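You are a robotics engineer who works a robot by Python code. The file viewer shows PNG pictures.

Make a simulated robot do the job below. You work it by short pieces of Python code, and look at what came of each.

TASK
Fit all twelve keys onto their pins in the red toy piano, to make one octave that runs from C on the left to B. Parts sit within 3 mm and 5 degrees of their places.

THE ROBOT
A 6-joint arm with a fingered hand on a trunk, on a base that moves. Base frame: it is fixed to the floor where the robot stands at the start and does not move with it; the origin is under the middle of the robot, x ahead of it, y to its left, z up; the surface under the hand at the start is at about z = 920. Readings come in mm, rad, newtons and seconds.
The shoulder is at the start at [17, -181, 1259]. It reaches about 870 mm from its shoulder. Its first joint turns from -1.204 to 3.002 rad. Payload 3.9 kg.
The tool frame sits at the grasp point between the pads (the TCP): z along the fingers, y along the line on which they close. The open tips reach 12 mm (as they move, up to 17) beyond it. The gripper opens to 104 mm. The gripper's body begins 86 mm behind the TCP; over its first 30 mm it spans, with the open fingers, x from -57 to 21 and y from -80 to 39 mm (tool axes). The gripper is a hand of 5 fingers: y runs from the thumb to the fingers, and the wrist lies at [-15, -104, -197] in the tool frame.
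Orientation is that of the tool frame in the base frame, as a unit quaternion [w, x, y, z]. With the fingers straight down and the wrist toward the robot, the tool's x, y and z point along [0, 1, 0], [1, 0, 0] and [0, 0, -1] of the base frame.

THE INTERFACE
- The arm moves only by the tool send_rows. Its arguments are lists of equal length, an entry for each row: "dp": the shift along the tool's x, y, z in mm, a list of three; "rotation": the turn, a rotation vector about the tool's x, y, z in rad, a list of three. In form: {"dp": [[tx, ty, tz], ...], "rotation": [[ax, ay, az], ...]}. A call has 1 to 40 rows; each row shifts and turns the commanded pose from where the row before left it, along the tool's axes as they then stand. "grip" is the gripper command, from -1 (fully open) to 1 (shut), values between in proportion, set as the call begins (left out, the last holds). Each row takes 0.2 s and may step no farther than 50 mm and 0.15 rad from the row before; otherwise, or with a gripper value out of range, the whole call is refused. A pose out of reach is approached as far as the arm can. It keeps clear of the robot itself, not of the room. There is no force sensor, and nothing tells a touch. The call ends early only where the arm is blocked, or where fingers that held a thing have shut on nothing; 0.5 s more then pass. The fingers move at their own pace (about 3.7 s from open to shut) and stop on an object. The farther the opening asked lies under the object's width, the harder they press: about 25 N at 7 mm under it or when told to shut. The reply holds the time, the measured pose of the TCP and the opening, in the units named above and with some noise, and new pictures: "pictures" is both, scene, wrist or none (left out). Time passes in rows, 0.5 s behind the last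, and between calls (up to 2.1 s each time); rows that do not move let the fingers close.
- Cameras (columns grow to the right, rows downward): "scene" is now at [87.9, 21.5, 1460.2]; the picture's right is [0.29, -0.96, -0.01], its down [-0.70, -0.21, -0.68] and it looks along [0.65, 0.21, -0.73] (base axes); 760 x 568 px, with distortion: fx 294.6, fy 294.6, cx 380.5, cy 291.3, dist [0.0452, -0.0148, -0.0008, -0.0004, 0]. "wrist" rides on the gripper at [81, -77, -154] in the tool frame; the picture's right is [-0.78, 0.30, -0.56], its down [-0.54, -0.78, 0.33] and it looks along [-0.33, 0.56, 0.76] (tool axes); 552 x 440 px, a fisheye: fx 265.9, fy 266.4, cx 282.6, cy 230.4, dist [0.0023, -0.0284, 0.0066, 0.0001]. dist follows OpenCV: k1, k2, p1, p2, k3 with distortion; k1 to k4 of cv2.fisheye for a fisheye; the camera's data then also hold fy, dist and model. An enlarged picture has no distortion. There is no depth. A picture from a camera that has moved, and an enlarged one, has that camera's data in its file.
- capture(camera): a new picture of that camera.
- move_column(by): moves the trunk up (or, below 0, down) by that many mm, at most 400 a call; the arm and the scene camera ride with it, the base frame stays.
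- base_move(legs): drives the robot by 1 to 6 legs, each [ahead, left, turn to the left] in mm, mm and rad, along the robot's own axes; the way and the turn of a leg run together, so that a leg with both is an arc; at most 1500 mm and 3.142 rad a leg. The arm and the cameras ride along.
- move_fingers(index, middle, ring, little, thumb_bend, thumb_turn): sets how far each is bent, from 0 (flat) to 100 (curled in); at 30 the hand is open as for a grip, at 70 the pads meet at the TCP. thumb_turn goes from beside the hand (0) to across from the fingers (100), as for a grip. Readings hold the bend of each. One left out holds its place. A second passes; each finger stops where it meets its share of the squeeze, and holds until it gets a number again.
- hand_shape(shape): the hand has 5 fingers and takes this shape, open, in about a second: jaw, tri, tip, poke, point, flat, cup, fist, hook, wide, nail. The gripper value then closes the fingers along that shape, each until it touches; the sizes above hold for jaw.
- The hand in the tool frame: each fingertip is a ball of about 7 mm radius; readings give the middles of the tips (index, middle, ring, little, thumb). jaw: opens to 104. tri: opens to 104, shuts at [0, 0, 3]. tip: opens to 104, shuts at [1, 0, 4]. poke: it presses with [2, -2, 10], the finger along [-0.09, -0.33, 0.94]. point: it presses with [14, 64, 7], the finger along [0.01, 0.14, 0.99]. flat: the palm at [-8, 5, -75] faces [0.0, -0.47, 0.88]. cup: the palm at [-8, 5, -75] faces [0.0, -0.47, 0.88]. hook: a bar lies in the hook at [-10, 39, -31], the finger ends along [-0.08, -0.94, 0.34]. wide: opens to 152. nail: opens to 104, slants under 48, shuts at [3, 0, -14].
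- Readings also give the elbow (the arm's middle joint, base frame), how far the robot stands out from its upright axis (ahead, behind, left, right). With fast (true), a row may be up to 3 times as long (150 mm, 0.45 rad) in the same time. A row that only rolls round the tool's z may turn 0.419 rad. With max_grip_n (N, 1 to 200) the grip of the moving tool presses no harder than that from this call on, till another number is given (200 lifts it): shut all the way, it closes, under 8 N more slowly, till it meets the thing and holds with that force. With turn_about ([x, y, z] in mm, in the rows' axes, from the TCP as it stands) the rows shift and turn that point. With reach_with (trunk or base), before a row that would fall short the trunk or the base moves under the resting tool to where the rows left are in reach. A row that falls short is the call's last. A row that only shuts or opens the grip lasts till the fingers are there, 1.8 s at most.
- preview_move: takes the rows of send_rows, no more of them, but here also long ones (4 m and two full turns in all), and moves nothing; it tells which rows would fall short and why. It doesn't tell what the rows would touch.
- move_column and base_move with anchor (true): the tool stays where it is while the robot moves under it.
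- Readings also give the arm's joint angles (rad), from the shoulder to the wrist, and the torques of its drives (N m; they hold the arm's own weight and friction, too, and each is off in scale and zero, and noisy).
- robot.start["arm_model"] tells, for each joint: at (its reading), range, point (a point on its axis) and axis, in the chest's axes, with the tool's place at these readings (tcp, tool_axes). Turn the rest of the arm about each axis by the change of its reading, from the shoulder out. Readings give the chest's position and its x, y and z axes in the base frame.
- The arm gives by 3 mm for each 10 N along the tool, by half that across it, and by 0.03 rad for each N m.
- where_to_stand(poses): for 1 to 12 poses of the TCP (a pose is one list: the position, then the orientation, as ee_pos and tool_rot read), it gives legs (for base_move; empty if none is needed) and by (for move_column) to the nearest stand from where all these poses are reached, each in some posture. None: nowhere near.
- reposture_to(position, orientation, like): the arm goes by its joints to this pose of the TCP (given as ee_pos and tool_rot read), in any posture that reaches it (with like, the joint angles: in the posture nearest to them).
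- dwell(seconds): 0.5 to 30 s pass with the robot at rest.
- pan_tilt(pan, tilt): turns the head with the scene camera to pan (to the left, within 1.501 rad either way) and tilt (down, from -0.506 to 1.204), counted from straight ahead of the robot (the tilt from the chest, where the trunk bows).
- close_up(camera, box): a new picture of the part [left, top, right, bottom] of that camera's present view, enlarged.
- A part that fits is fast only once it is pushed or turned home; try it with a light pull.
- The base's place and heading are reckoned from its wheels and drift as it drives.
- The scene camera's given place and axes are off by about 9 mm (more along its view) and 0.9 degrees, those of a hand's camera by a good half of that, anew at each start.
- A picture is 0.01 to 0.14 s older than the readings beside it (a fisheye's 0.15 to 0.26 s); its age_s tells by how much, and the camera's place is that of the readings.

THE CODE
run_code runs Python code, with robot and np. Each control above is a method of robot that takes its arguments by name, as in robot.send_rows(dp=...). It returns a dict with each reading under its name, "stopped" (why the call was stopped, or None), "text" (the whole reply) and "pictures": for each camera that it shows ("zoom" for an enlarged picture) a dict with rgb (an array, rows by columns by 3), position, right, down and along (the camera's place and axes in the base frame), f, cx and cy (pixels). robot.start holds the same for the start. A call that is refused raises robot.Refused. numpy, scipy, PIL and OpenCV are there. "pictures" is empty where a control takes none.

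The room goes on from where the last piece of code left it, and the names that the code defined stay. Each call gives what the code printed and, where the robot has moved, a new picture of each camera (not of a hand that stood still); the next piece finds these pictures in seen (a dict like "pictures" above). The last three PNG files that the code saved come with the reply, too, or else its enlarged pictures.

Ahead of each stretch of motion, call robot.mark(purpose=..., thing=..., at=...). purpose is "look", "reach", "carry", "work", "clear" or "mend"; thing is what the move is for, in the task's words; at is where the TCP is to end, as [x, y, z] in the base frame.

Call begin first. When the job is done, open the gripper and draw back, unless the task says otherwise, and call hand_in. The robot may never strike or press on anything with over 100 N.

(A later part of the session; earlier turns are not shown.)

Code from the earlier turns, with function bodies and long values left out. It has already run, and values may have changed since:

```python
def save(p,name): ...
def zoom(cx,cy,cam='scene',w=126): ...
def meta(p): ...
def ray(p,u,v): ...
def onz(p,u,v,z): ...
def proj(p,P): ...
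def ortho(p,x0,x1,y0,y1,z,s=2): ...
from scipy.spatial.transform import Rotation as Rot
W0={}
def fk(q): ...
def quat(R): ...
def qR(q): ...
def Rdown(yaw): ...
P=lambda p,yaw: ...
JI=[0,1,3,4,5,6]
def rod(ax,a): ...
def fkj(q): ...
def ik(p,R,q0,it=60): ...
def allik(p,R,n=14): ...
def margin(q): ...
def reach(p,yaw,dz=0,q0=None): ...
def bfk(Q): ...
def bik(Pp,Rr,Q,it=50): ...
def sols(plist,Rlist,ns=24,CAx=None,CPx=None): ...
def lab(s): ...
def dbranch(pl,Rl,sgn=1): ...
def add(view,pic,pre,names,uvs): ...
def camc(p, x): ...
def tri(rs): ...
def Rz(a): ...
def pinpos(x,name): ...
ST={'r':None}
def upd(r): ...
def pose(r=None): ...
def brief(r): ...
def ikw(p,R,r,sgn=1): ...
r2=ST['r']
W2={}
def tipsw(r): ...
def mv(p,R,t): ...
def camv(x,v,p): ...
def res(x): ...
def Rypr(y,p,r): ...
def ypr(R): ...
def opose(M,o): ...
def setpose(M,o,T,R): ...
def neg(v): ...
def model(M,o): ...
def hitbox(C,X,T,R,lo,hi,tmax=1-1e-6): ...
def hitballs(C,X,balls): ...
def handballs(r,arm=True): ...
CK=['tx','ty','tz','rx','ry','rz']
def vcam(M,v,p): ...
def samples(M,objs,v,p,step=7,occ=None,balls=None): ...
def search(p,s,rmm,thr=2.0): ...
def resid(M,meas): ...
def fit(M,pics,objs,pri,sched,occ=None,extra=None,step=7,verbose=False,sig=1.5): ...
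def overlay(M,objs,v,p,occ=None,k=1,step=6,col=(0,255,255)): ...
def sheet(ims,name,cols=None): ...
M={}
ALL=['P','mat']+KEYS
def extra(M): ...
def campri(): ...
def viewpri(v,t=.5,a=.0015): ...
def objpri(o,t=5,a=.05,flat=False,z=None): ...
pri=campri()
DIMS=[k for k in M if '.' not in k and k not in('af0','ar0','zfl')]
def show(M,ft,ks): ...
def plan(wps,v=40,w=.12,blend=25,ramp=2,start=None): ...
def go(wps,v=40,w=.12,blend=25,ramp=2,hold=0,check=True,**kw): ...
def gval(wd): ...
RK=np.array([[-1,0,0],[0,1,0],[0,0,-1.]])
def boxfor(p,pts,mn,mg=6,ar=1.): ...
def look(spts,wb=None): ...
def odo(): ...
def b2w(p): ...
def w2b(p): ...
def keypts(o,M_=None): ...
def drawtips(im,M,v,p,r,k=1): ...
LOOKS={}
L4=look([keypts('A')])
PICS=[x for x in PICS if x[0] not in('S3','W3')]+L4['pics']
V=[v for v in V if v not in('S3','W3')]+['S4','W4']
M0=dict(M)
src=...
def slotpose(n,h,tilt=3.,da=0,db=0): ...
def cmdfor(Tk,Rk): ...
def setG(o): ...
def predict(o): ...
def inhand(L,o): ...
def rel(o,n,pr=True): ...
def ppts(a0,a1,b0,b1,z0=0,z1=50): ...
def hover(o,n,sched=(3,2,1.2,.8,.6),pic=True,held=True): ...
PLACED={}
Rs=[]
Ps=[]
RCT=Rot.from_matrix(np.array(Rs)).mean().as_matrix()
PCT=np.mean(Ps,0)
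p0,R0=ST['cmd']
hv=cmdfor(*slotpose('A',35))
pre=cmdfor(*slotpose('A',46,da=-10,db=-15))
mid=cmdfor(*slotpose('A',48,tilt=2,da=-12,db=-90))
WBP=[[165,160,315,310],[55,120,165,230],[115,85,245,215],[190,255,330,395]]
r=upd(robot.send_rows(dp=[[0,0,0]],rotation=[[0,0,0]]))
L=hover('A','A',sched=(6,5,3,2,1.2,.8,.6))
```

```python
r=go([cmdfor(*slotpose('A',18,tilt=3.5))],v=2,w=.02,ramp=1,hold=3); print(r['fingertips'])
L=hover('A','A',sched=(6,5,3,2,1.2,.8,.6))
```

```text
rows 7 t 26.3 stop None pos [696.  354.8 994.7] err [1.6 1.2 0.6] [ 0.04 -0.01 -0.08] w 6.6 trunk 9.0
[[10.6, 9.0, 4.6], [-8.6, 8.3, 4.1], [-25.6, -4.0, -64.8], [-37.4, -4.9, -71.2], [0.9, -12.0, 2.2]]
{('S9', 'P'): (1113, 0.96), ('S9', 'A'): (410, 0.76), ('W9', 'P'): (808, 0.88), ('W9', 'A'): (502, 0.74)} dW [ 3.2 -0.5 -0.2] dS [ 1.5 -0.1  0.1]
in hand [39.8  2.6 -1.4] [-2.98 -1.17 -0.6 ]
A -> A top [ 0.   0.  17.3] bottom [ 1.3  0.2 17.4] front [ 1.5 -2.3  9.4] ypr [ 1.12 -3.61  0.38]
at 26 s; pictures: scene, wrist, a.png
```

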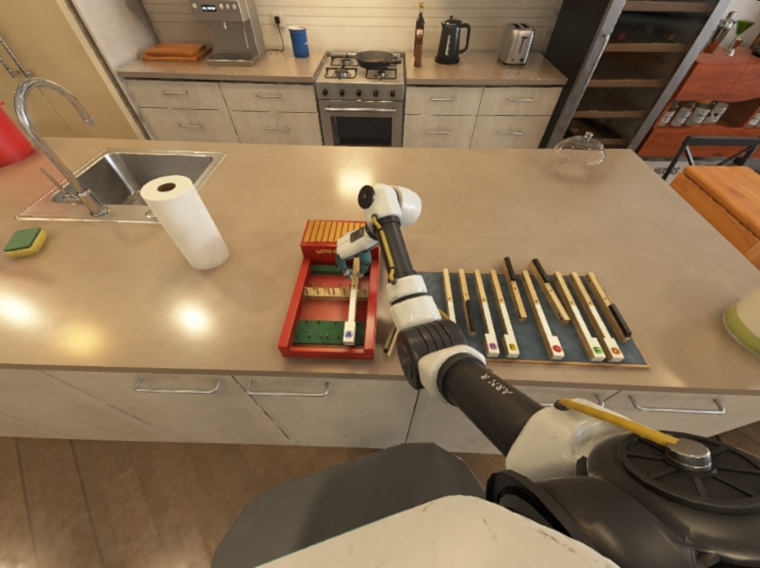

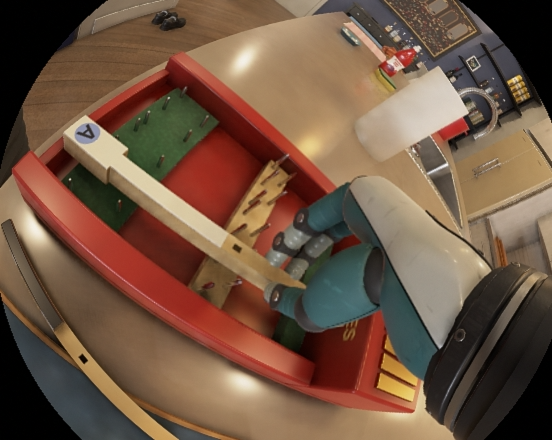

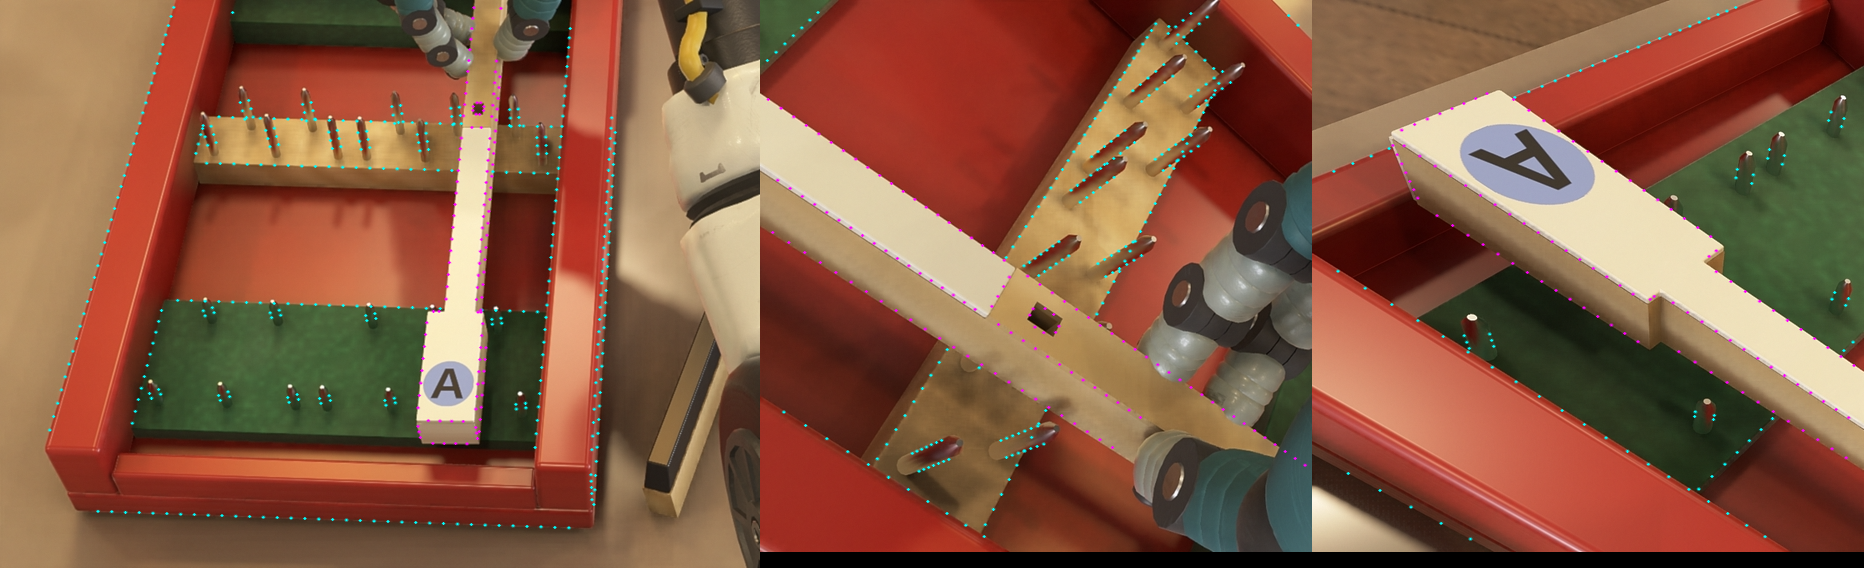

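```python
s1=open('lib1.py').read()
s1=s1.replace("e((-Lw,s*w,0),(Lb,s*w,0),i); e((-Ls,s*w,t),(-Lw,s*w,t),i); e((-Lf,y,t),(-Ls,y,t),i)",
"""e((-Lw,s*w,0),(Lb,s*w,0),i); e((-Ls,s*w,t),(-Lw,s*w,t),i,r=.001); e((-Lf,y,t),(-Ls,y,t),i,r=.001)
                e((-Ls,s*w,-M['tp']),(-Lw,s*w,-M['tp']),(0,-s,1)); e((-Lf,y,-M['tp']),(-Ls,y,-M['tp']),(0,-s,1))""")
s1=s1.replace("e((-Ls,s*w,t),(-Ls,y,t),neg(X_))","e((-Ls,s*w,t),(-Ls,y,t),neg(X_),r=.001); e((-Ls,s*w,-M['tp']),(-Ls,y,-M['tp']),(-1,0,1))")
s1=s1.replace("Bx=[(np.array(l)+.2,np.array(h)-.2) for l,h in Bx]","Bx=[(np.array(l)+.03,np.array(h)-.03) for l,h in Bx]").replace("((-Ls-1,-w,-H),(Lb,w,0)),((-Lf,yc-h,-H),(-Ls,yc+h,min(t,0)))","((-Lw-1,-w,-H),(Lb,w,min(t,0))),((-Ls-1,-w,-H),(-Lw,w,t)),((-Lf,yc-h,-H),(-Ls,yc+h,t))")
open('lib1.py','w').write(s1); exec(s1)
M['tp']=1.0
# each hover view gets its own copy of the held key
_model=model
def model(M,o): return _model(M,o.split('@')[0])
_samples=samples
VOBJ={}
def samples(M,objs,v,p,step=7,occ=None,balls=None):
    if any('@' in o for o in objs): objs=VOBJ.get(v,[o for o in objs if '@' not in o]); occ=None
    return _samples(M,objs,v,p,step,occ,balls)
Mc=dict(M); setpose(Mc,'A',*opose(M0,'A')); P2=list(PICS); pr=dict(pri); objs=list(ALL)
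for n in (6,8,9):
    LL=LOOKS[n]; o='A@%d'%n; 
    p_,R_=pose(LL['r']); t,Rg=ST['Gm']; T=p_+R_@t; setpose(Mc,o,*slotpose('A',{6:34.5,8:18,9:17.4}[n],tilt={6:3.9,8:2.9,9:3.6}[n],da={6:1.4,8:-1,9:.8}[n])); Mc[o+'.yaw']+=np.radians({6:-.4,8:-3.3,9:1.1}[n])
    VOBJ[LL['sv']]=VOBJ[LL['wv']]=['P',o,'b1']; P2+=LL['pics']; pr.update({**viewpri(LL['sv'],1,.002),**viewpri(LL['wv'],1,.002),**objpri(o)}); objs.append(o)
pr['tp']=(1,.5); pr['tw']=(0,.3)
ft=fit(Mc,P2,objs,pr,[2,1.5,1,1,.7,.5],extra=extra,step=10,verbose=True)
show(Mc,ft,list(campri())); show(Mc,ft,DIMS+['tp'])
for v in V+['S6','W6','S8','W8','S9','W9']: show(Mc,ft,viewpri(v))
show(Mc,ft,objpri('P')); print({k:v for k,v in ft['st'].items() if k[0][1:] in('6','8','9')})
LL=LOOKS[9]
sheet([overlay(Mc,objs,v,p,k=1.7,step=14) for v,p in LL['pics'][2:4]],'a.png')
```

```text
2 34175 med |r| 0.15 inl 0.93 extra 1.7
1.5 34530 med |r| 0.14 inl 0.94 extra 1.6
1 34679 med |r| 0.14 inl 0.95 extra 1.5
1 34179 med |r| 0.14 inl 0.95 extra 1.5
0.7 34910 med |r| 0.14 inl 0.96 extra 1.5
0.5 33867 med |r| 0.13 inl 0.95 extra 1.5
S.tx=1.76(0.84)  W.tx=-1.21(0.43)  S.ty=-1.63(0.57)  W.ty=3.13(0.44)  S.tz=-13.27(0.76)  W.tz=-2.53(0.55)  S.rx=-0.41(0.05)  W.rx=0.23(0.07)  S.ry=-0.50(0.08)  W.ry=0.16(0.06)  S.rz=-0.80(0.08)  W.rz=-0.11(0.08)  S.f=-0.00(0.05)  W.f=-0.02(0.04)
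bC=75.27(0.12)  bC#=61.27(0.14)  bD=46.82(0.12)  bD#=32.70(0.11)  bE=18.34(0.10)  bF=5.18(0.10)  bF#=-8.17(0.11)  bG=-21.65(0.11)  bG#=-35.01(0.13)  bA=-48.38(0.14)  bA#=-61.71(0.11)  bB=-75.23(0.10)  abk=15.95(0.07)  afk=-85.48(0.11)  afw=-126.21(0.14)  zbt=28.40(1.00)  zft=8.50(1.00)  zf=-9.18(0.13)  rp=1.94(0.02)  bi=83.99(0.10)  bi2=84.36(0.14)  bo=106.18(0.11)  rr=2.11(0.25)  zc=20.07(0.23)  zbox=65.23(0.38)  ab0=-5.76(0.07)  ab1=21.93(0.08)  af1=-74.80(0.09)  ar1=105.63(0.22)  zr=0.08(0.22)  ac0=-165.79(0.22)  ac1=114.07(0.30)  ac2=226.49(0.62)  z0=-30.99(0.37)  as0=-165.87(0.35)  zs=2.48(0.59)  bloom=0.09(0.03)  matL=269.04(0.28)  matW=537.61(0.49)  w=12.46(0.03)  wk=12.45(0.04)  H=19.93(0.07)  hx=3.10(0.03)  hy=2.30(0.02)  Lb=107.54(0.15)  Lbk=91.62(0.12)  tw=-0.29(0.05)  Lf=151.28(0.15)  Ls=102.53(0.11)  Lw=10.18(0.06)  Wh=22.52(0.04)  ycC=-5.08(0.06)  ycD=-0.03(0.08)  ycE=5.08(0.06)  ycF=-5.08(0.07)  ycG=-1.75(0.06)  ycA=1.73(0.04)  ycB=5.09(0.07)  Lfk=115.41(0.21)  Lt=26.06(0.11)  Hb=11.54(0.12)  wt=8.94(0.12)  wb=11.41(0.09)  Lt2=109.40(0.38)  Lt3=115.14(0.19)  tp=0.48(0.06)
S0.tx=-0.14(0.46)  S0.ty=-0.42(0.42)  S0.tz=-0.13(0.40)  S0.rx=-0.00(0.04)  S0.ry=0.02(0.05)  S0.rz=-0.03(0.05)
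S1.tx=-0.16(0.34)  S1.ty=0.25(0.36)  S1.tz=-0.07(0.27)  S1.rx=0.01(0.04)  S1.ry=0.01(0.04)  S1.rz=0.00(0.04)
S2.tx=-0.02(0.37)  S2.ty=0.03(0.41)  S2.tz=0.08(0.29)  S2.rx=-0.01(0.05)  S2.ry=0.01(0.04)  S2.rz=-0.00(0.04)
W0.tx=-0.32(0.43)  W0.ty=0.50(0.45)  W0.tz=0.54(0.40)  W0.rx=-0.00(0.06)  W0.ry=0.03(0.06)  W0.rz=-0.07(0.06)
W1.tx=-0.48(0.39)  W1.ty=0.27(0.40)  W1.tz=0.44(0.36)  W1.rx=-0.09(0.05)  W1.ry=0.03(0.05)  W1.rz=0.06(0.05)
W2.tx=-0.38(0.39)  W2.ty=1.52(0.39)  W2.tz=0.52(0.32)  W2.rx=0.02(0.05)  W2.ry=0.04(0.06)  W2.rz=0.04(0.05)
S4.tx=-0.02(0.42)  S4.ty=0.05(0.44)  S4.tz=0.01(0.34)  S4.rx=-0.00(0.05)  S4.ry=0.00(0.05)  S4.rz=0.01(0.05)
W4.tx=0.09(0.35)  W4.ty=-0.67(0.37)  W4.tz=-0.67(0.32)  W4.rx=0.10(0.05)  W4.ry=0.03(0.06)  W4.rz=-0.02(0.05)
S6.tx=0.64(0.67)  S6.ty=0.18(0.69)  S6.tz=0.15(0.46)  S6.rx=0.00(0.06)  S6.ry=-0.04(0.06)  S6.rz=0.03(0.05)
W6.tx=0.03(0.45)  W6.ty=-0.00(0.46)  W6.tz=-0.96(0.41)  W6.rx=-0.10(0.08)  W6.ry=-0.14(0.08)  W6.rz=0.04(0.07)
S8.tx=0.21(0.66)  S8.ty=0.14(0.69)  S8.tz=0.14(0.47)  S8.rx=-0.00(0.06)  S8.ry=-0.02(0.06)  S8.rz=-0.01(0.05)
W8.tx=0.57(0.44)  W8.ty=0.29(0.43)  W8.tz=-0.12(0.39)  W8.rx=0.03(0.07)  W8.ry=0.06(0.07)  W8.rz=0.03(0.06)
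S9.tx=0.60(0.67)  S9.ty=-0.02(0.70)  S9.tz=-0.02(0.48)  S9.rx=-0.01(0.06)  S9.ry=-0.03(0.06)  S9.rz=-0.01(0.05)
W9.tx=2.19(0.45)  W9.ty=-0.72(0.45)  W9.tz=-0.38(0.40)  W9.rx=0.08(0.07)  W9.ry=-0.06(0.08)  W9.rz=-0.04(0.06)
P.x=664.49(0.56)  P.y=403.81(0.43)  P.z=956.37(0.57)  P.yaw=-8.80(0.10)  P.pit=-0.00(0.02)  P.rol=-0.00(0.02)
{('S6', 'P'): (948, 0.97), ('S6', 'A@6'): (303, 0.97), ('S6', 'b1'): (23, 0.61), ('W6', 'P'): (626, 0.86), ('W6', 'A@6'): (342, 1.0), ('W6', 'b1'): (15, 0.6), ('S8', 'P'): (925, 0.97), ('S8', 'A@8'): (288, 0.75), ('S8', 'b1'): (16, 0.62), ('W8', 'P'): (633, 0.92), ('W8', 'A@8'): (393, 0.85), ('S9', 'P'): (901, 0.96), ('S9', 'A@9'): (342, 0.79), ('S9', 'b1'): (8, 0.62), ('W9', 'P'): (582, 0.94), ('W9', 'A@9'): (388, 0.87)}
at 26 s; pictures: a.png
```

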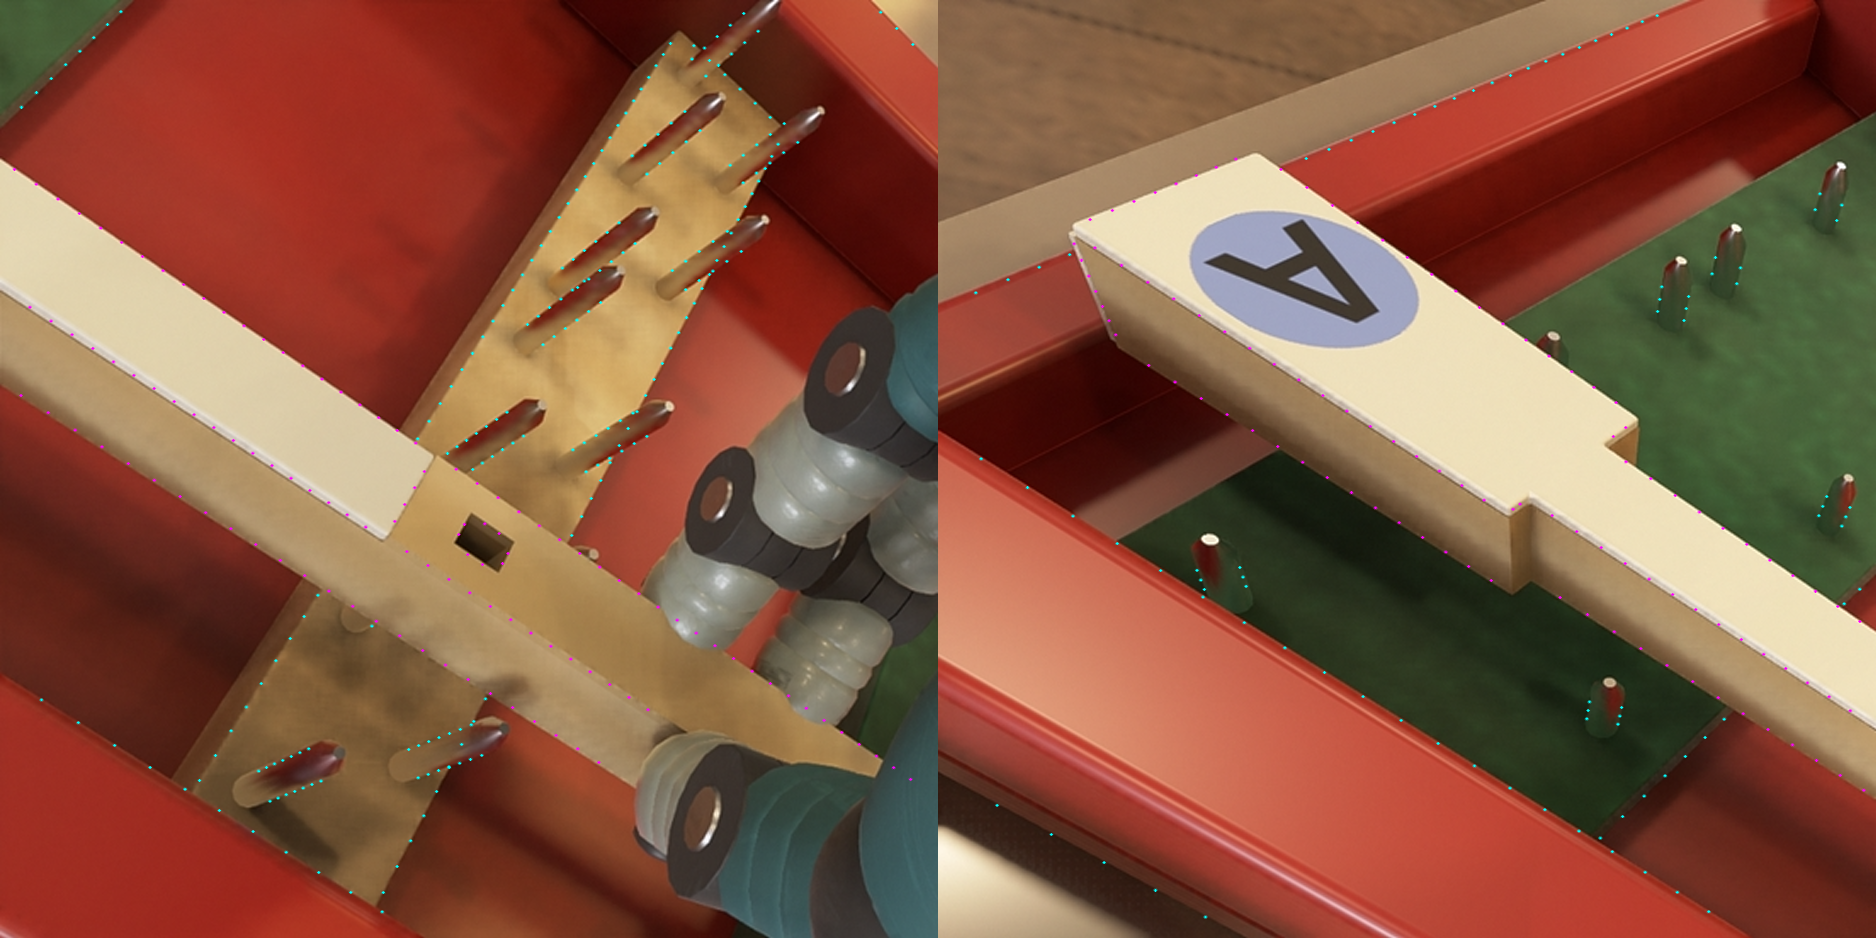

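```python
for k in Mc:
    if '@' not in k and not k.startswith('A.'): M[k]=Mc[k]
M0=dict(Mc)
for i in range(6):
    r=upd(robot.send_rows(dp=[[0,0,0]],rotation=[[0,0,0]])); p,R=pose()
    print(r['time'],(p-ST['cmd'][0]).round(1),np.degrees(Rot.from_matrix(R@ST['cmd'][1].T).as_rotvec()).round(2),r['chest position'],r['chest axes'][2],r['robot x, y, heading'],r['joint angles'])
    if i in(1,3,5): L=hover('A','A',sched=(5,3,2,1.2,.8,.6))
```

```text
26.5 [1.7 1.2 0.5] [ 0.04 -0.01 -0.08] [74.4, 356.3, 1345.1] [0.0025, -0.0012, 1.0] [99.3, 360.9, 0.169] [0.754, -0.045, 0.0, 1.25, 0.593, -1.721, -1.131]
26.8 [1.6 1.1 0.5] [ 0.16  0.1  -0.07] [74.4, 356.3, 1345.1] [0.0026, -0.0012, 1.0] [99.3, 360.9, 0.169] [0.754, -0.045, 0.0, 1.25, 0.593, -1.721, -1.131]
{('S10', 'P'): (1147, 0.96), ('S10', 'A'): (497, 0.81), ('W10', 'P'): (792, 0.93), ('W10', 'A'): (504, 0.89)} dW [ 2.  -0.7 -0.4] dS [0.4 0.2 0.2]
in hand [39.8  2.6 -1.3] [-3.19 -1.   -1.01]
A -> A top [-0.   0.  17.4] bottom [ 1.2  0.1 17.4] front [ 1.5 -1.9  9.6] ypr [ 0.88 -3.57  0.09]
27.1 [1.6 1.1 0.5] [ 0.16  0.1  -0.07] [74.4, 356.3, 1345.1] [0.0026, -0.0012, 1.0] [99.3, 360.9, 0.169] [0.754, -0.045, 0.0, 1.25, 0.593, -1.721, -1.131]
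27.4 [1.6 1.1 0.5] [ 0.16  0.1  -0.07] [74.4, 356.3, 1345.1] [0.0026, -0.0012, 1.0] [99.3, 360.9, 0.169] [0.754, -0.045, 0.0, 1.25, 0.593, -1.721, -1.131]
{('S11', 'P'): (1141, 0.96), ('S11', 'A'): (497, 0.81), ('W11', 'P'): (790, 0.93), ('W11', 'A'): (504, 0.88)} dW [ 2.  -0.7 -0.4] dS [0.2 0.1 0.1]
in hand [39.7  2.5 -1.3] [-3.25 -0.96 -0.98]
A -> A top [-0.   0.  17.4] bottom [ 1.2  0.1 17.4] front [ 1.5 -1.7  9.6] ypr [ 0.82 -3.53  0.12]
27.7 [1.6 1.1 0.5] [ 0.16  0.1  -0.07] [74.4, 356.3, 1345.1] [0.0026, -0.0012, 1.0] [99.3, 360.9, 0.169] [0.754, -0.045, 0.0, 1.25, 0.593, -1.721, -1.131]
28.0 [1.6 1.1 0.5] [ 0.16  0.1  -0.07] [74.4, 356.3, 1345.1] [0.0026, -0.0012, 1.0] [99.3, 360.9, 0.169] [0.754, -0.045, 0.0, 1.25, 0.593, -1.721, -1.131]
{('S12', 'P'): (1140, 0.96), ('S12', 'A'): (497, 0.81), ('W12', 'P'): (793, 0.93), ('W12', 'A'): (503, 0.89)} dW [ 2.  -0.7 -0.4] dS [0.2 0.1 0.1]
in hand [39.7  2.5 -1.3] [-3.24 -0.95 -0.99]
A -> A top [ 0.   0.  17.4] bottom [ 1.2  0.1 17.4] front [ 1.5 -1.8  9.7] ypr [ 0.84 -3.52  0.11]
at 28 s; pictures: scene, wrist, a.png
```

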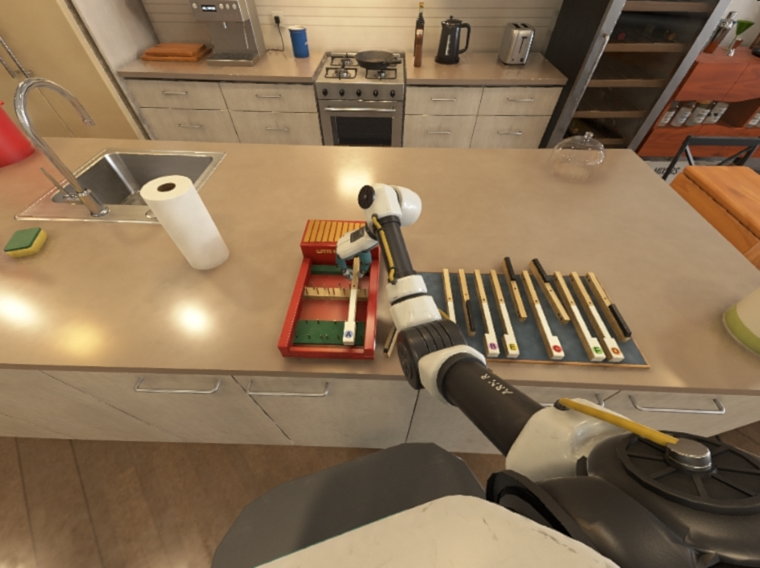

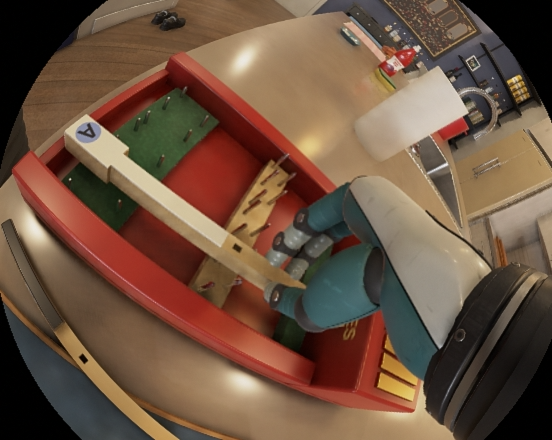

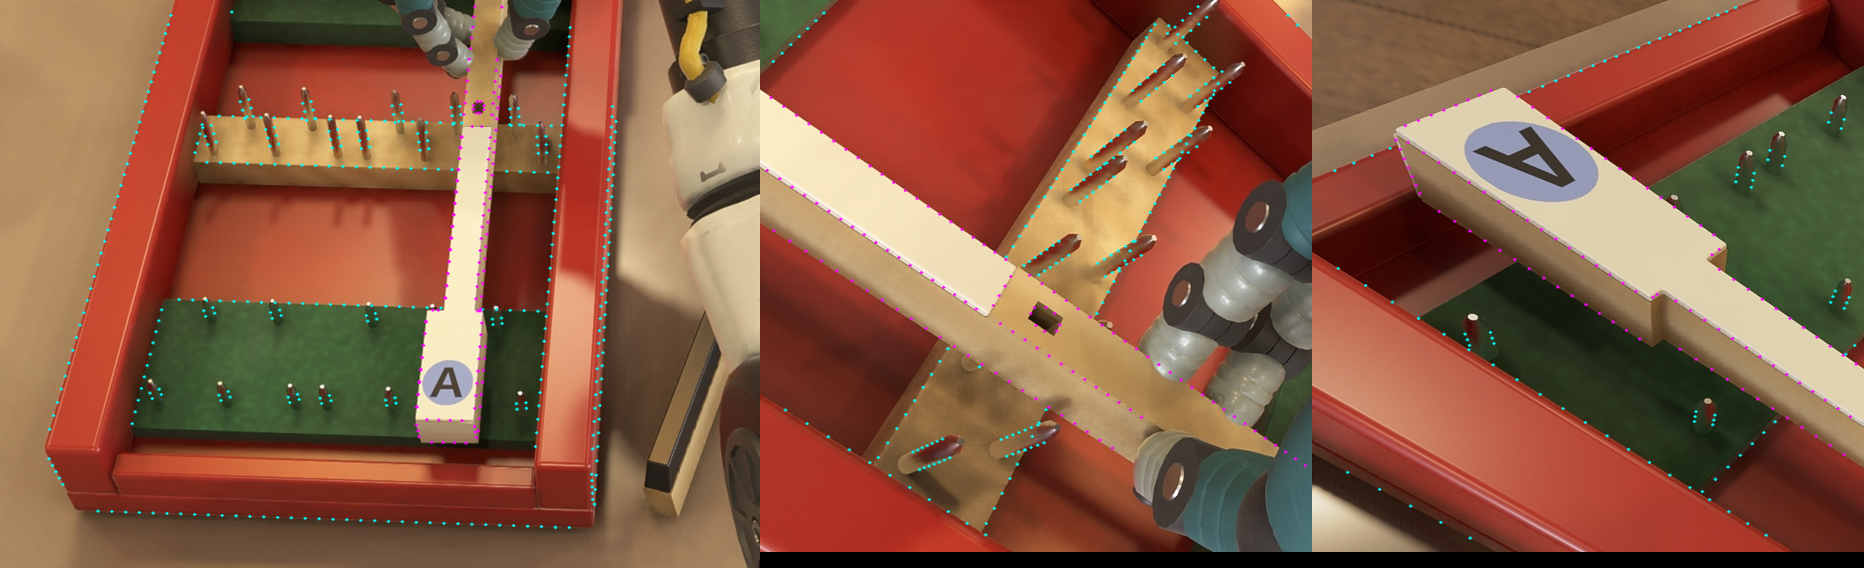

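```python
def edgeres(f,o):
    E=model(M,o)[0]
    for v,p,S in f['meas']:
        if o in S:
            rr_=resid(M,[(v,p,{o:S[o]})])/S[o]['ppm']; print(v,round(p['f']))
            for i in np.unique(S[o]['idx']):
                m=S[o]['idx']==i
                if m.sum()>3: print('   ',E[i,:3].round(0),E[i,3:6].round(0),m.sum(),'%.2f +- %.2f'%(np.median(rr_[m]),rr_[m].std()),'g %.0f'%np.median(S[o]['g'][m]))
f=dict(L['f']); f['meas']=[f['meas'][i] for i in (0,2,3)]; edgeres(f,'A')
v,p=L['pics'][0]; im=overlay(M,['P','A'],v,p,ALL,k=3,step=10)
sheet([im[0:750,1200:1700],im[750:1400,1100:1600]],'a.png')
```

```text
S12 1679
    [-10.  -6.  -0.] [-10.   6.  -0.] 4 0.28 +- 0.06 g 28
    [-151.  -10.   -0.] [-151.   13.   -0.] 8 -0.03 +- 0.11 g 29
    [-151.  -10.  -20.] [-151.   13.  -20.] 8 0.12 +- 0.10 g 39
    [-10.   6.   0.] [108.   6.   0.] 18 0.12 +- 0.18 g 20
    [-103.    6.   -0.] [-10.   6.  -0.] 31 0.02 +- 0.04 g 52
    [-151.   13.   -0.] [-103.   13.   -0.] 17 -0.04 +- 0.02 g 63
    [-103.    6.   -0.] [-10.   6.  -0.] 31 0.05 +- 0.04 g 52
    [-151.   13.   -0.] [-103.   13.   -0.] 17 -0.01 +- 0.03 g 63
    [-151.   13.    0.] [-151.   13.  -20.] 7 0.03 +- 0.10 g 30
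    [-10.  -6.   0.] [108.  -6.   0.] 8 -0.65 +- 0.32 g 3
    [-103.   -6.   -0.] [-10.  -6.  -0.] 31 0.10 +- 0.06 g 27
    [-151.  -10.   -0.] [-103.  -10.   -0.] 17 0.11 +- 0.08 g 38
    [-103.   -6.  -20.] [108.  -6. -20.] 37 -0.43 +- 0.04 g 40
    [-151.  -10.  -20.] [-103.  -10.  -20.] 17 -0.41 +- 0.04 g 31
    [-151.  -10.    0.] [-151.  -10.  -20.] 4 0.34 +- 0.18 g 11
W12 886
    [-3.  2.  0.] [3. 2. 0.] 4 0.21 +- 0.01 g 37
    [-3. -2.  0.] [ 3. -2.  0.] 4 0.20 +- 0.01 g 54
    [-10.  -6.  -0.] [-10.   6.  -0.] 9 -0.03 +- 0.04 g 22
    [-10.   6.   0.] [108.   6.   0.] 30 0.03 +- 0.07 g 25
    [-103.    6.   -0.] [-10.   6.  -0.] 36 0.03 +- 0.02 g 57
    [-103.   -6.   -0.] [-10.  -6.  -0.] 30 -0.14 +- 0.01 g 32
    [-103.   -6.  -20.] [108.  -6. -20.] 25 -0.22 +- 0.12 g 13
W12 662
    [-151.  -10.   -0.] [-151.   13.   -0.] 16 -0.05 +- 0.12 g 34
    [-103.    6.   -0.] [-10.   6.  -0.] 22 0.10 +- 0.01 g 62
    [-151.   13.   -0.] [-103.   13.   -0.] 31 0.02 +- 0.02 g 60
    [-103.    6.   -0.] [-103.   13.   -0.] 4 -0.04 +- 0.02 g 23
    [-103.   -6.   -0.] [-10.  -6.  -0.] 28 -0.08 +- 0.01 g 27
    [-151.  -10.   -0.] [-103.  -10.   -0.] 34 0.03 +- 0.02 g 27
    [-103.   -6.  -20.] [108.  -6. -20.] 14 -0.17 +- 0.01 g 16
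    [-151.  -10.  -20.] [-103.  -10.  -20.] 31 -0.08 +- 0.01 g 14
    [-151.  -10.    0.] [-151.  -10.  -20.] 14 -0.17 +- 0.14 g 22
at 28 s; pictures: a.png
```

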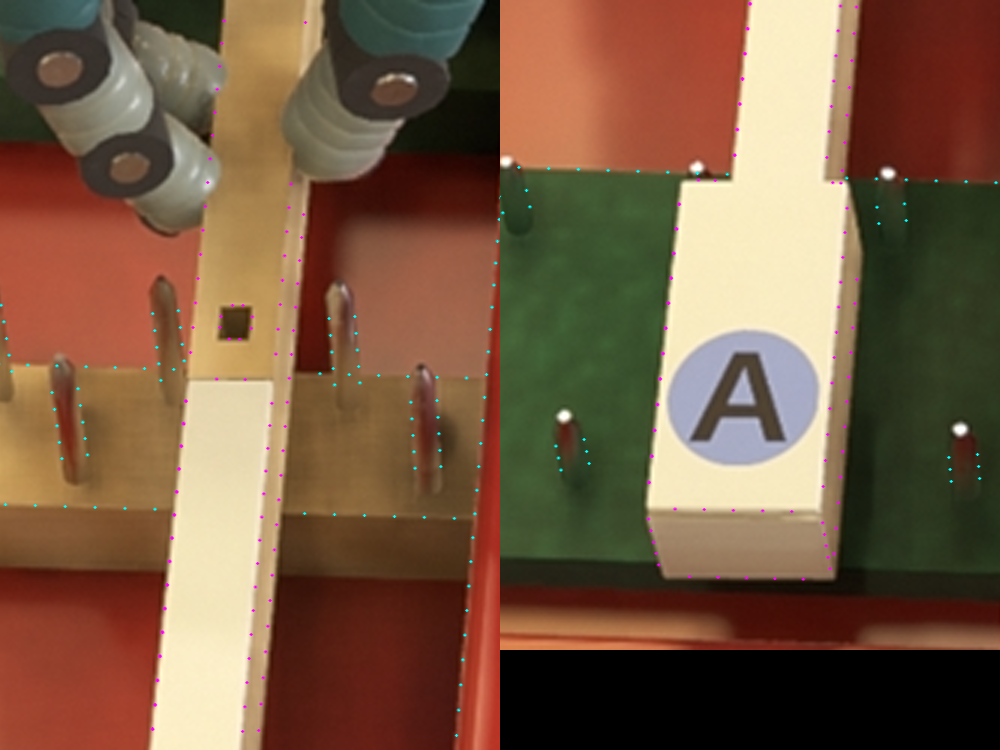

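```python
s1=open('lib1.py').read().replace("e((-Ls,s*w,-H),(Lb,s*w,-H),w=.4); e((-Lf,y,-H),(-Ls,y,-H),w=.4)","e((-Ls,s*w,-H),(Lb,s*w,-H),w=.9); e((-Lf,y,-H),(-Ls,y,-H),w=.9)")
open('lib1.py','w').write(s1); exec(s1)
def yawed(P_,deg): return P_[0],Rz(np.radians(deg))@P_[1]
r=go([cmdfor(*yawed(slotpose('A',17.2,tilt=3.9,da=.5),.3)),cmdfor(*yawed(slotpose('A',16,tilt=4.6,da=.3),.1))],v=1,w=.008,blend=.1,ramp=0,hold=3); print(r['fingertips'],r['joint angles'])
L=hover('A','A',sched=(6,5,3,2,1.2,.8,.6))
```

```text
rows 7 t 29.5 stop None pos [693.6 352.7 994.1] err [ 0.  -0.5  0.8] [ 0.07  0.26 -0.04] w 7.9 trunk 9.0
[[6.4, 8.5, 3.6], [-8.6, 8.3, 4.1], [-25.6, -4.0, -64.8], [-37.4, -4.9, -71.2], [0.3, -13.0, 2.6]] [0.735, -0.051, 0.0, 1.286, 0.574, -1.721, -1.124]
{('S13', 'P'): (1135, 0.96), ('S13', 'A'): (491, 0.95), ('W13', 'P'): (764, 0.91), ('W13', 'A'): (513, 0.95)} dW [-0.1  0.7 -1.1] dS [-0.1  0.3  0.1]
in hand [39.1  2.6 -1.8] [-4.34 -0.53 -0.18]
A -> A top [-1.4 -0.4 17.3] bottom [-0.  -0.2 17.4] front [0.3 1.7 8.6] ypr [-0.86 -3.97  0.66]
at 30 s; pictures: scene, wrist, a.png
```

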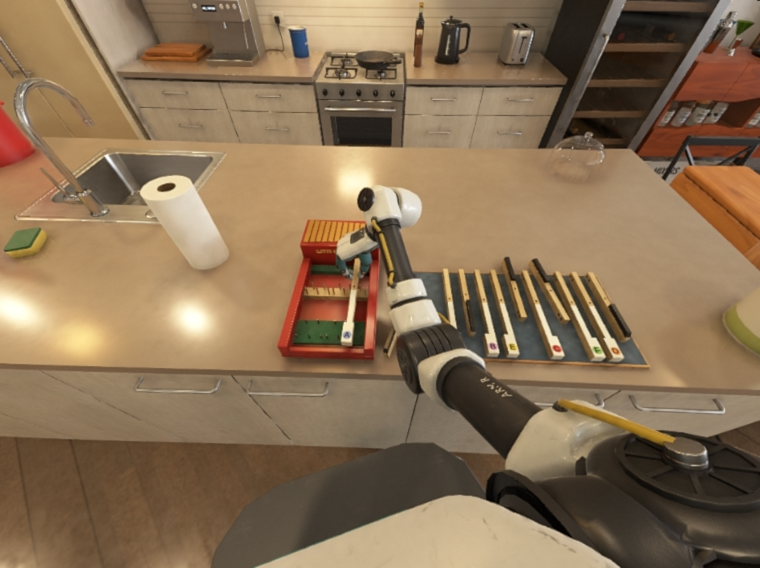

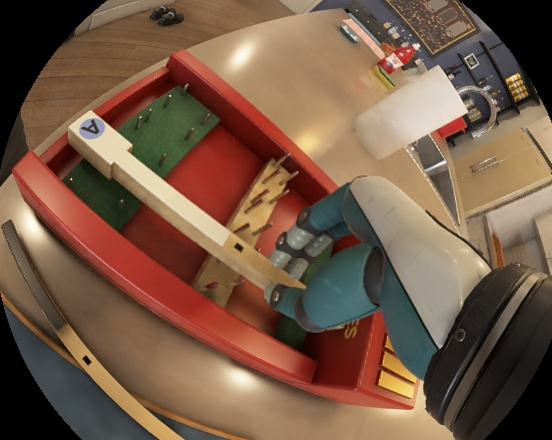

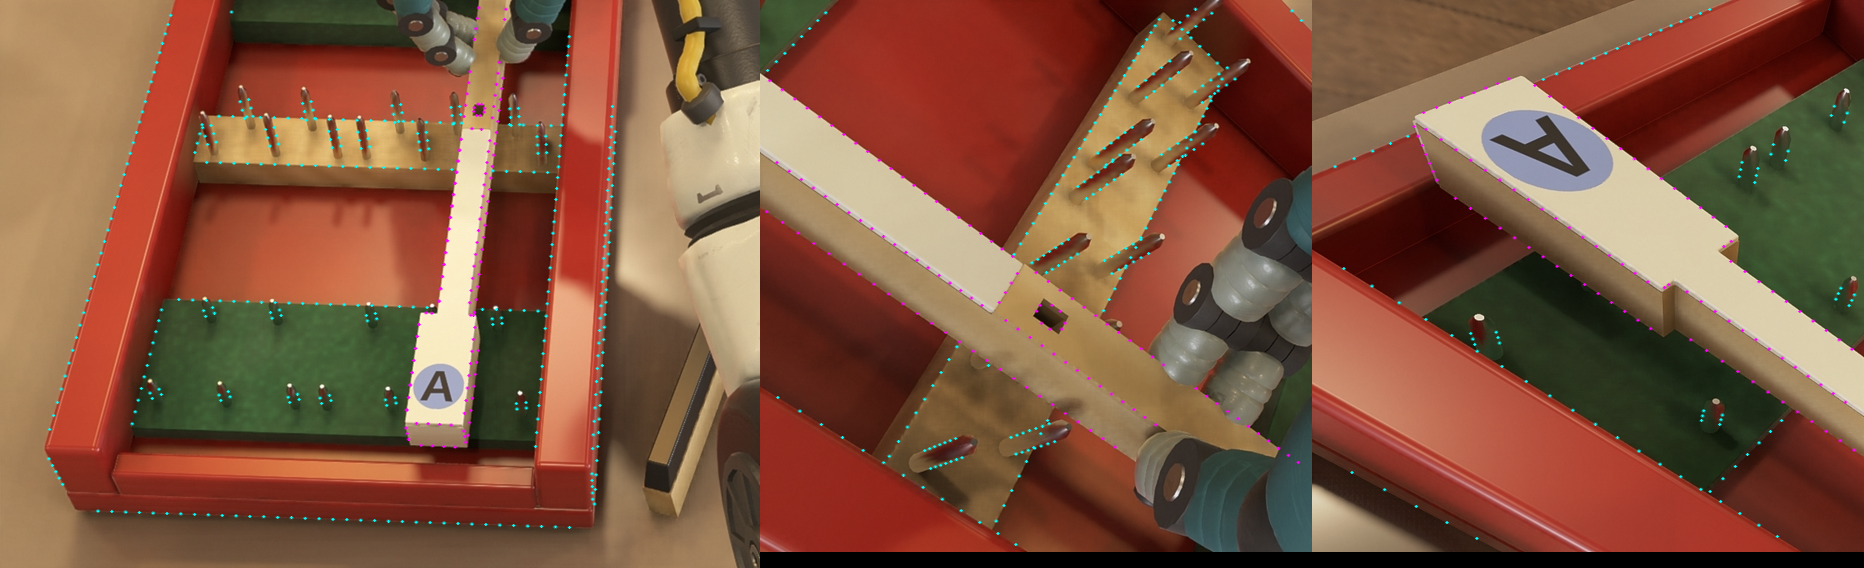

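```python
def vtool(L):
    v,p=[x for x in L['pics'] if x[0][0]=='W'][0]; q=vcam(M,v,p); Rc=np.stack([q['right'],q['down'],q['along']],1)
    Rt=Rc@RCT.T; return q['position']-Rt@PCT,Rt
Rp=opose(M,'P')[1]
prev=None
for n in (4,5,6,7,8,9,12,13):
    LL=LOOKS[n]; pv,Rv=vtool(LL); pc,Rc=LL['cmd']; pm,Rm=pose(LL['r'])
    ang=lambda A:np.degrees(Rp.T@Rot.from_matrix(A@Rc.T).as_rotvec()).round(2)
    q=np.array(LL['r']['joint angles']); CAx=np.array(LL['r']['chest axes']).T; pf=CAx@fkj(q)[0]+LL['r']['chest position']
    print(n,'cmd',(Rp.T@pc).round(1),'vis-cmd',(Rp.T@(pv-pc)).round(1),ang(Rv),'read-cmd',(Rp.T@(pm-pc)).round(1),ang(Rm),'fk-cmd',(Rp.T@(pf-pc)).round(1),'dq',None if prev is None else (q-prev)[JI])
    prev=q
# pin tip heights from the near pictures
T,R=opose(M,'P'); LL=LOOKS[9]
for (v,p),n,a,uv in [(LL['pics'][3],'B',M['afw'],(1209-938,540)),(LL['pics'][3],'A#',M['afk'],(1609-938,683)),(LL['pics'][3],'F',M['afw'],(1681-938,261)),(LL['pics'][2],'B',0,(341,753)),(LL['pics'][2],'G#',16,(669,407))]:
    o,d=ray(vcam(M,v,p),(uv[0]+.5)/1.7-.5,(uv[1]+.5)/1.7-.5); X=tri([(o,d),(T+R@[a,M['b'+n],0],np.array([0,0,1.]))]); print(n,(R.T@(X-T)-[a,M['b'+n],0]).round(2))
```

```text
4 cmd [634.7 249.8 984.4] vis-cmd [-0.1  0.5 -0. ] [0.04 0.24 0.2 ] read-cmd [-0.2  0.1 -0.5] [-0.02  0.23  0.13] fk-cmd [-1.6  2.7  1.8] dq None
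5 cmd [635.5 250.4 948.4] vis-cmd [1.9 1.1 1.3] [0.02 0.23 0.14] read-cmd [ 2.   1.8 -0.2] [-0.02  0.23  0.1 ] fk-cmd [-0.4  3.9  1.9] dq [-0.011 -0.03  -0.092 -0.042  0.063 -0.082]
6 cmd [ 632.6  453.1 1010.8] vis-cmd [2.6 0.6 1. ] [-0.17  0.2   0.13] read-cmd [1.8 1.7 0.2] [-0.04  0.1  -0.1 ] fk-cmd [-0.4  5.8  1.8] dq [ 0.15  -0.436  0.022 -0.382 -0.009  0.148]
7 cmd [631.4 453.7 993.7] vis-cmd [ 2.  -0.9  2.1] [0.18 0.01 0.13] read-cmd [0.2 0.  1.4] [ 0.06 -0.08 -0.11] fk-cmd [-1.5  3.7  3. ] dq [-0.01  -0.004 -0.031 -0.016  0.016 -0.022]
8 cmd [631.4 453.7 993.7] vis-cmd [ 1.1 -1.1  1.5] [ 0.14 -0.06  0.09] read-cmd [ 0.2 -0.1  1.4] [ 0.06 -0.08 -0.11] fk-cmd [-1.5  3.7  3. ] dq [0. 0. 0. 0. 0. 0.]
9 cmd [632.2 455.6 994.1] vis-cmd [2.5 0.1 0.9] [0.23 0.15 0.08] read-cmd [1.4 1.4 0.6] [ 0.04  0.   -0.08] fk-cmd [-0.2  4.4  1.7] dq [ 0.026 -0.001 -0.047  0.01  -0.009 -0.058]
12 cmd [632.2 455.6 994.1] vis-cmd [ 2.5 -0.2  0.8] [0.18 0.1  0.06] read-cmd [1.4 1.3 0.5] [ 0.14  0.13 -0.07] fk-cmd [-0.2  4.4  1.7] dq [0. 0. 0. 0. 0. 0.]
13 cmd [631.4 455.1 993.3] vis-cmd [ 1.3 -1.2  1.2] [-0.03  0.3   0.19] read-cmd [ 0.1 -0.5  0.8] [ 0.03  0.27 -0.04] fk-cmd [-1.3  3.6  2.9] dq [-0.019 -0.006  0.036 -0.019  0.     0.007]
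B [0.02 0.03 9.07]
A# [-0.01 -0.01  8.82]
F [0.04 0.02 8.85]
B [-0.01  0.01 29.3 ]
G# [-5.16  2.43 56.38]
at 30 s; pictures: none, as the robot has not moved
```

```python
M['zft']=8.9; M['zbt']=29.1
r=go([cmdfor(*yawed(slotpose('A',16,tilt=4.2,da=0),-.3)),cmdfor(*yawed(slotpose('A',14,tilt=4.2,da=0),.2))],v=1,w=.008,blend=.1,ramp=0,hold=2); print(r['fingertips'],r['joint angles'])
L=hover('A','A',sched=(6,5,3,2,1.2,.8,.6))
```

```text
rows 6 t 31.0 stop None pos [695.1 354.3 990.9] err [1.  0.1 0.8] [ 0.24 -0.05 -0.14] w 8.2 trunk 9.0
[[8.5, 9.0, 4.8], [-8.6, 8.3, 4.1], [-25.6, -4.0, -64.8], [-37.4, -4.9, -71.2], [0.3, -13.0, 2.6]] [0.738, -0.058, 0.0, 1.269, 0.564, -1.717, -1.148]
{('S14', 'P'): (1149, 0.96), ('S14', 'A'): (502, 0.94), ('W14', 'P'): (789, 0.91), ('W14', 'A'): (517, 0.94)} dW [ 0.8 -0.1 -1.7] dS [0.5 0.3 0.3]
in hand [39.1  2.7 -2. ] [-3.9   0.31 -0.37]
A -> A top [-0.9  0.4 14.8] bottom [ 0.3  0.4 14.8] front [ 0.6 -0.9  7.1] ypr [ 0.59 -3.51 -0.02]
at 31 s; pictures: scene, wrist, a.png
```

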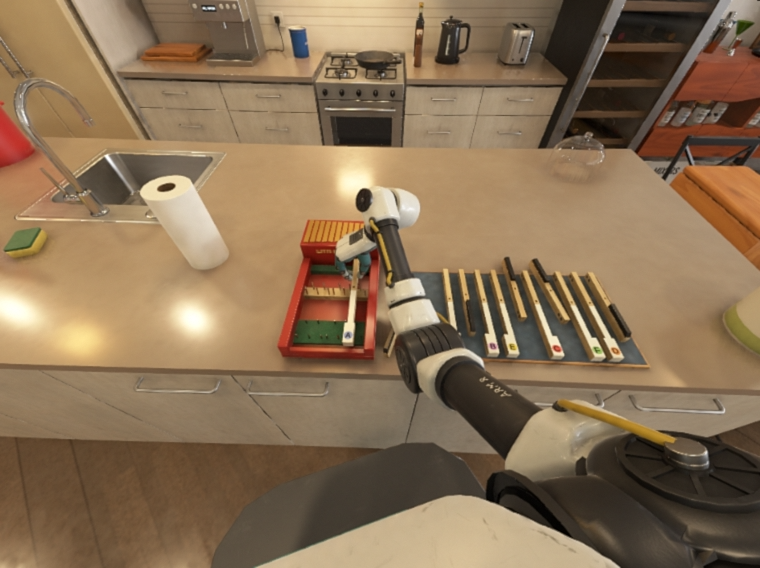

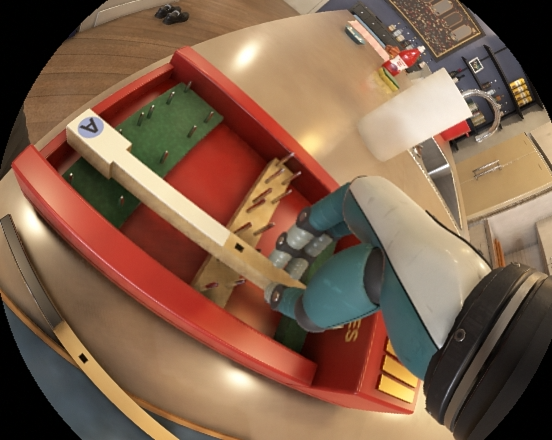

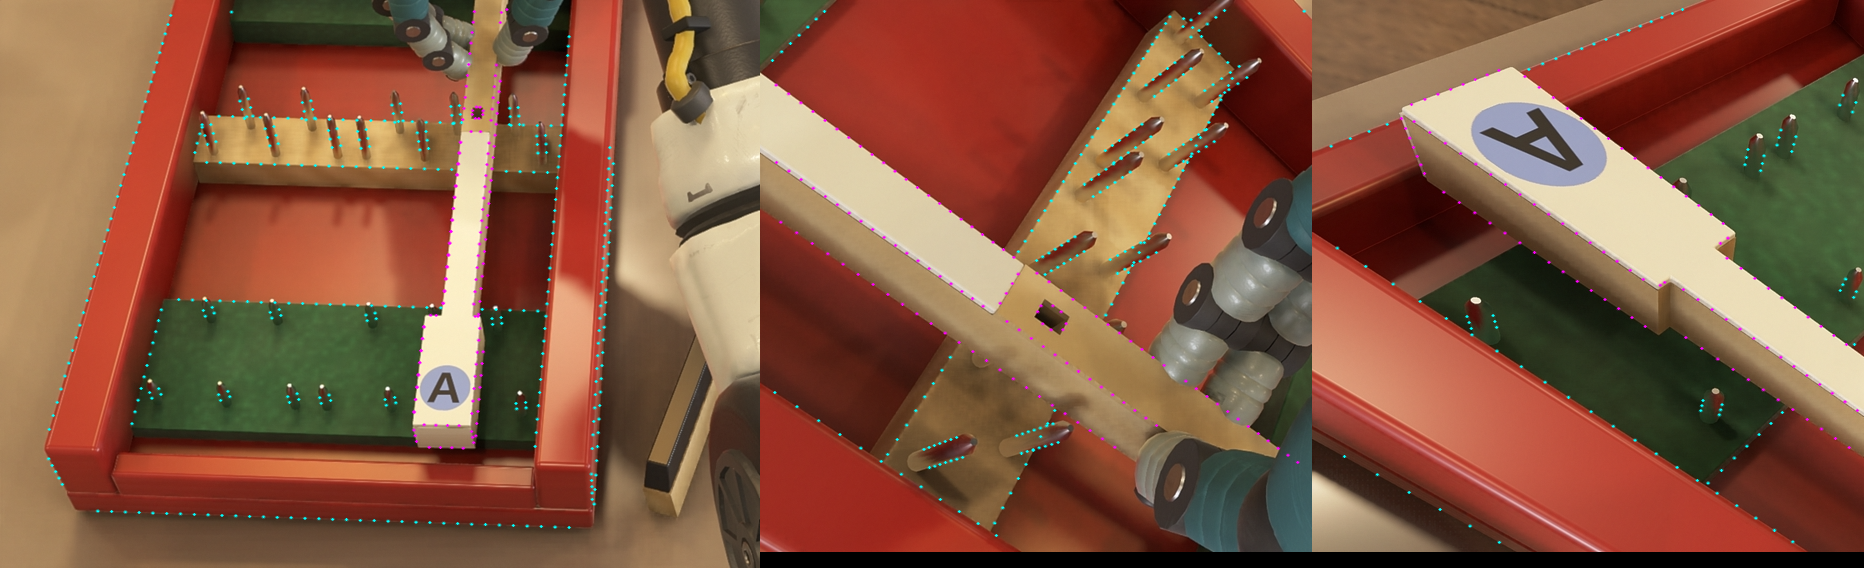

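```python
p0,R0=ST['cmd']
r=go([(p0+Rp@[0,-.5,-3],R0),(p0+Rp@[0,-.6,-12],R0)],v=3,blend=.1,ramp=0,hold=2); print(r['fingertips'],r['joint angles'])
L=hover('A','A',sched=(6,5,3,2,1.2,.8,.6))
```

```text
rows 7 t 32.5 stop None pos [694.9 354.6 978.8] err [0.9 1.  0.7] [ 0.14  0.18 -0.14] w 7.0 trunk 9.0
[[9.3, 9.5, 4.3], [-8.6, 8.3, 4.1], [-25.6, -4.0, -64.8], [-37.4, -4.9, -71.2], [0.3, -13.0, 2.6]] [0.728, -0.056, 0.0, 1.248, 0.562, -1.691, -1.162]
{('S15', 'P'): (1134, 0.97), ('S15', 'A'): (499, 0.96), ('W15', 'P'): (748, 0.91), ('W15', 'A'): (561, 0.86)} dW [ 0.4 -0.5 -1.1] dS [0.6 0.3 0.4]
in hand [39.2  2.8 -1.7] [-4.25  3.82 -1.  ]
A -> A top [-1.1  0.2  5.6] bottom [-1.1  0.   5.6] front [-1.1 -0.3  5.7] ypr [ 0.13  0.04 -0.61]
at 33 s; pictures: scene, wrist, a.png
```

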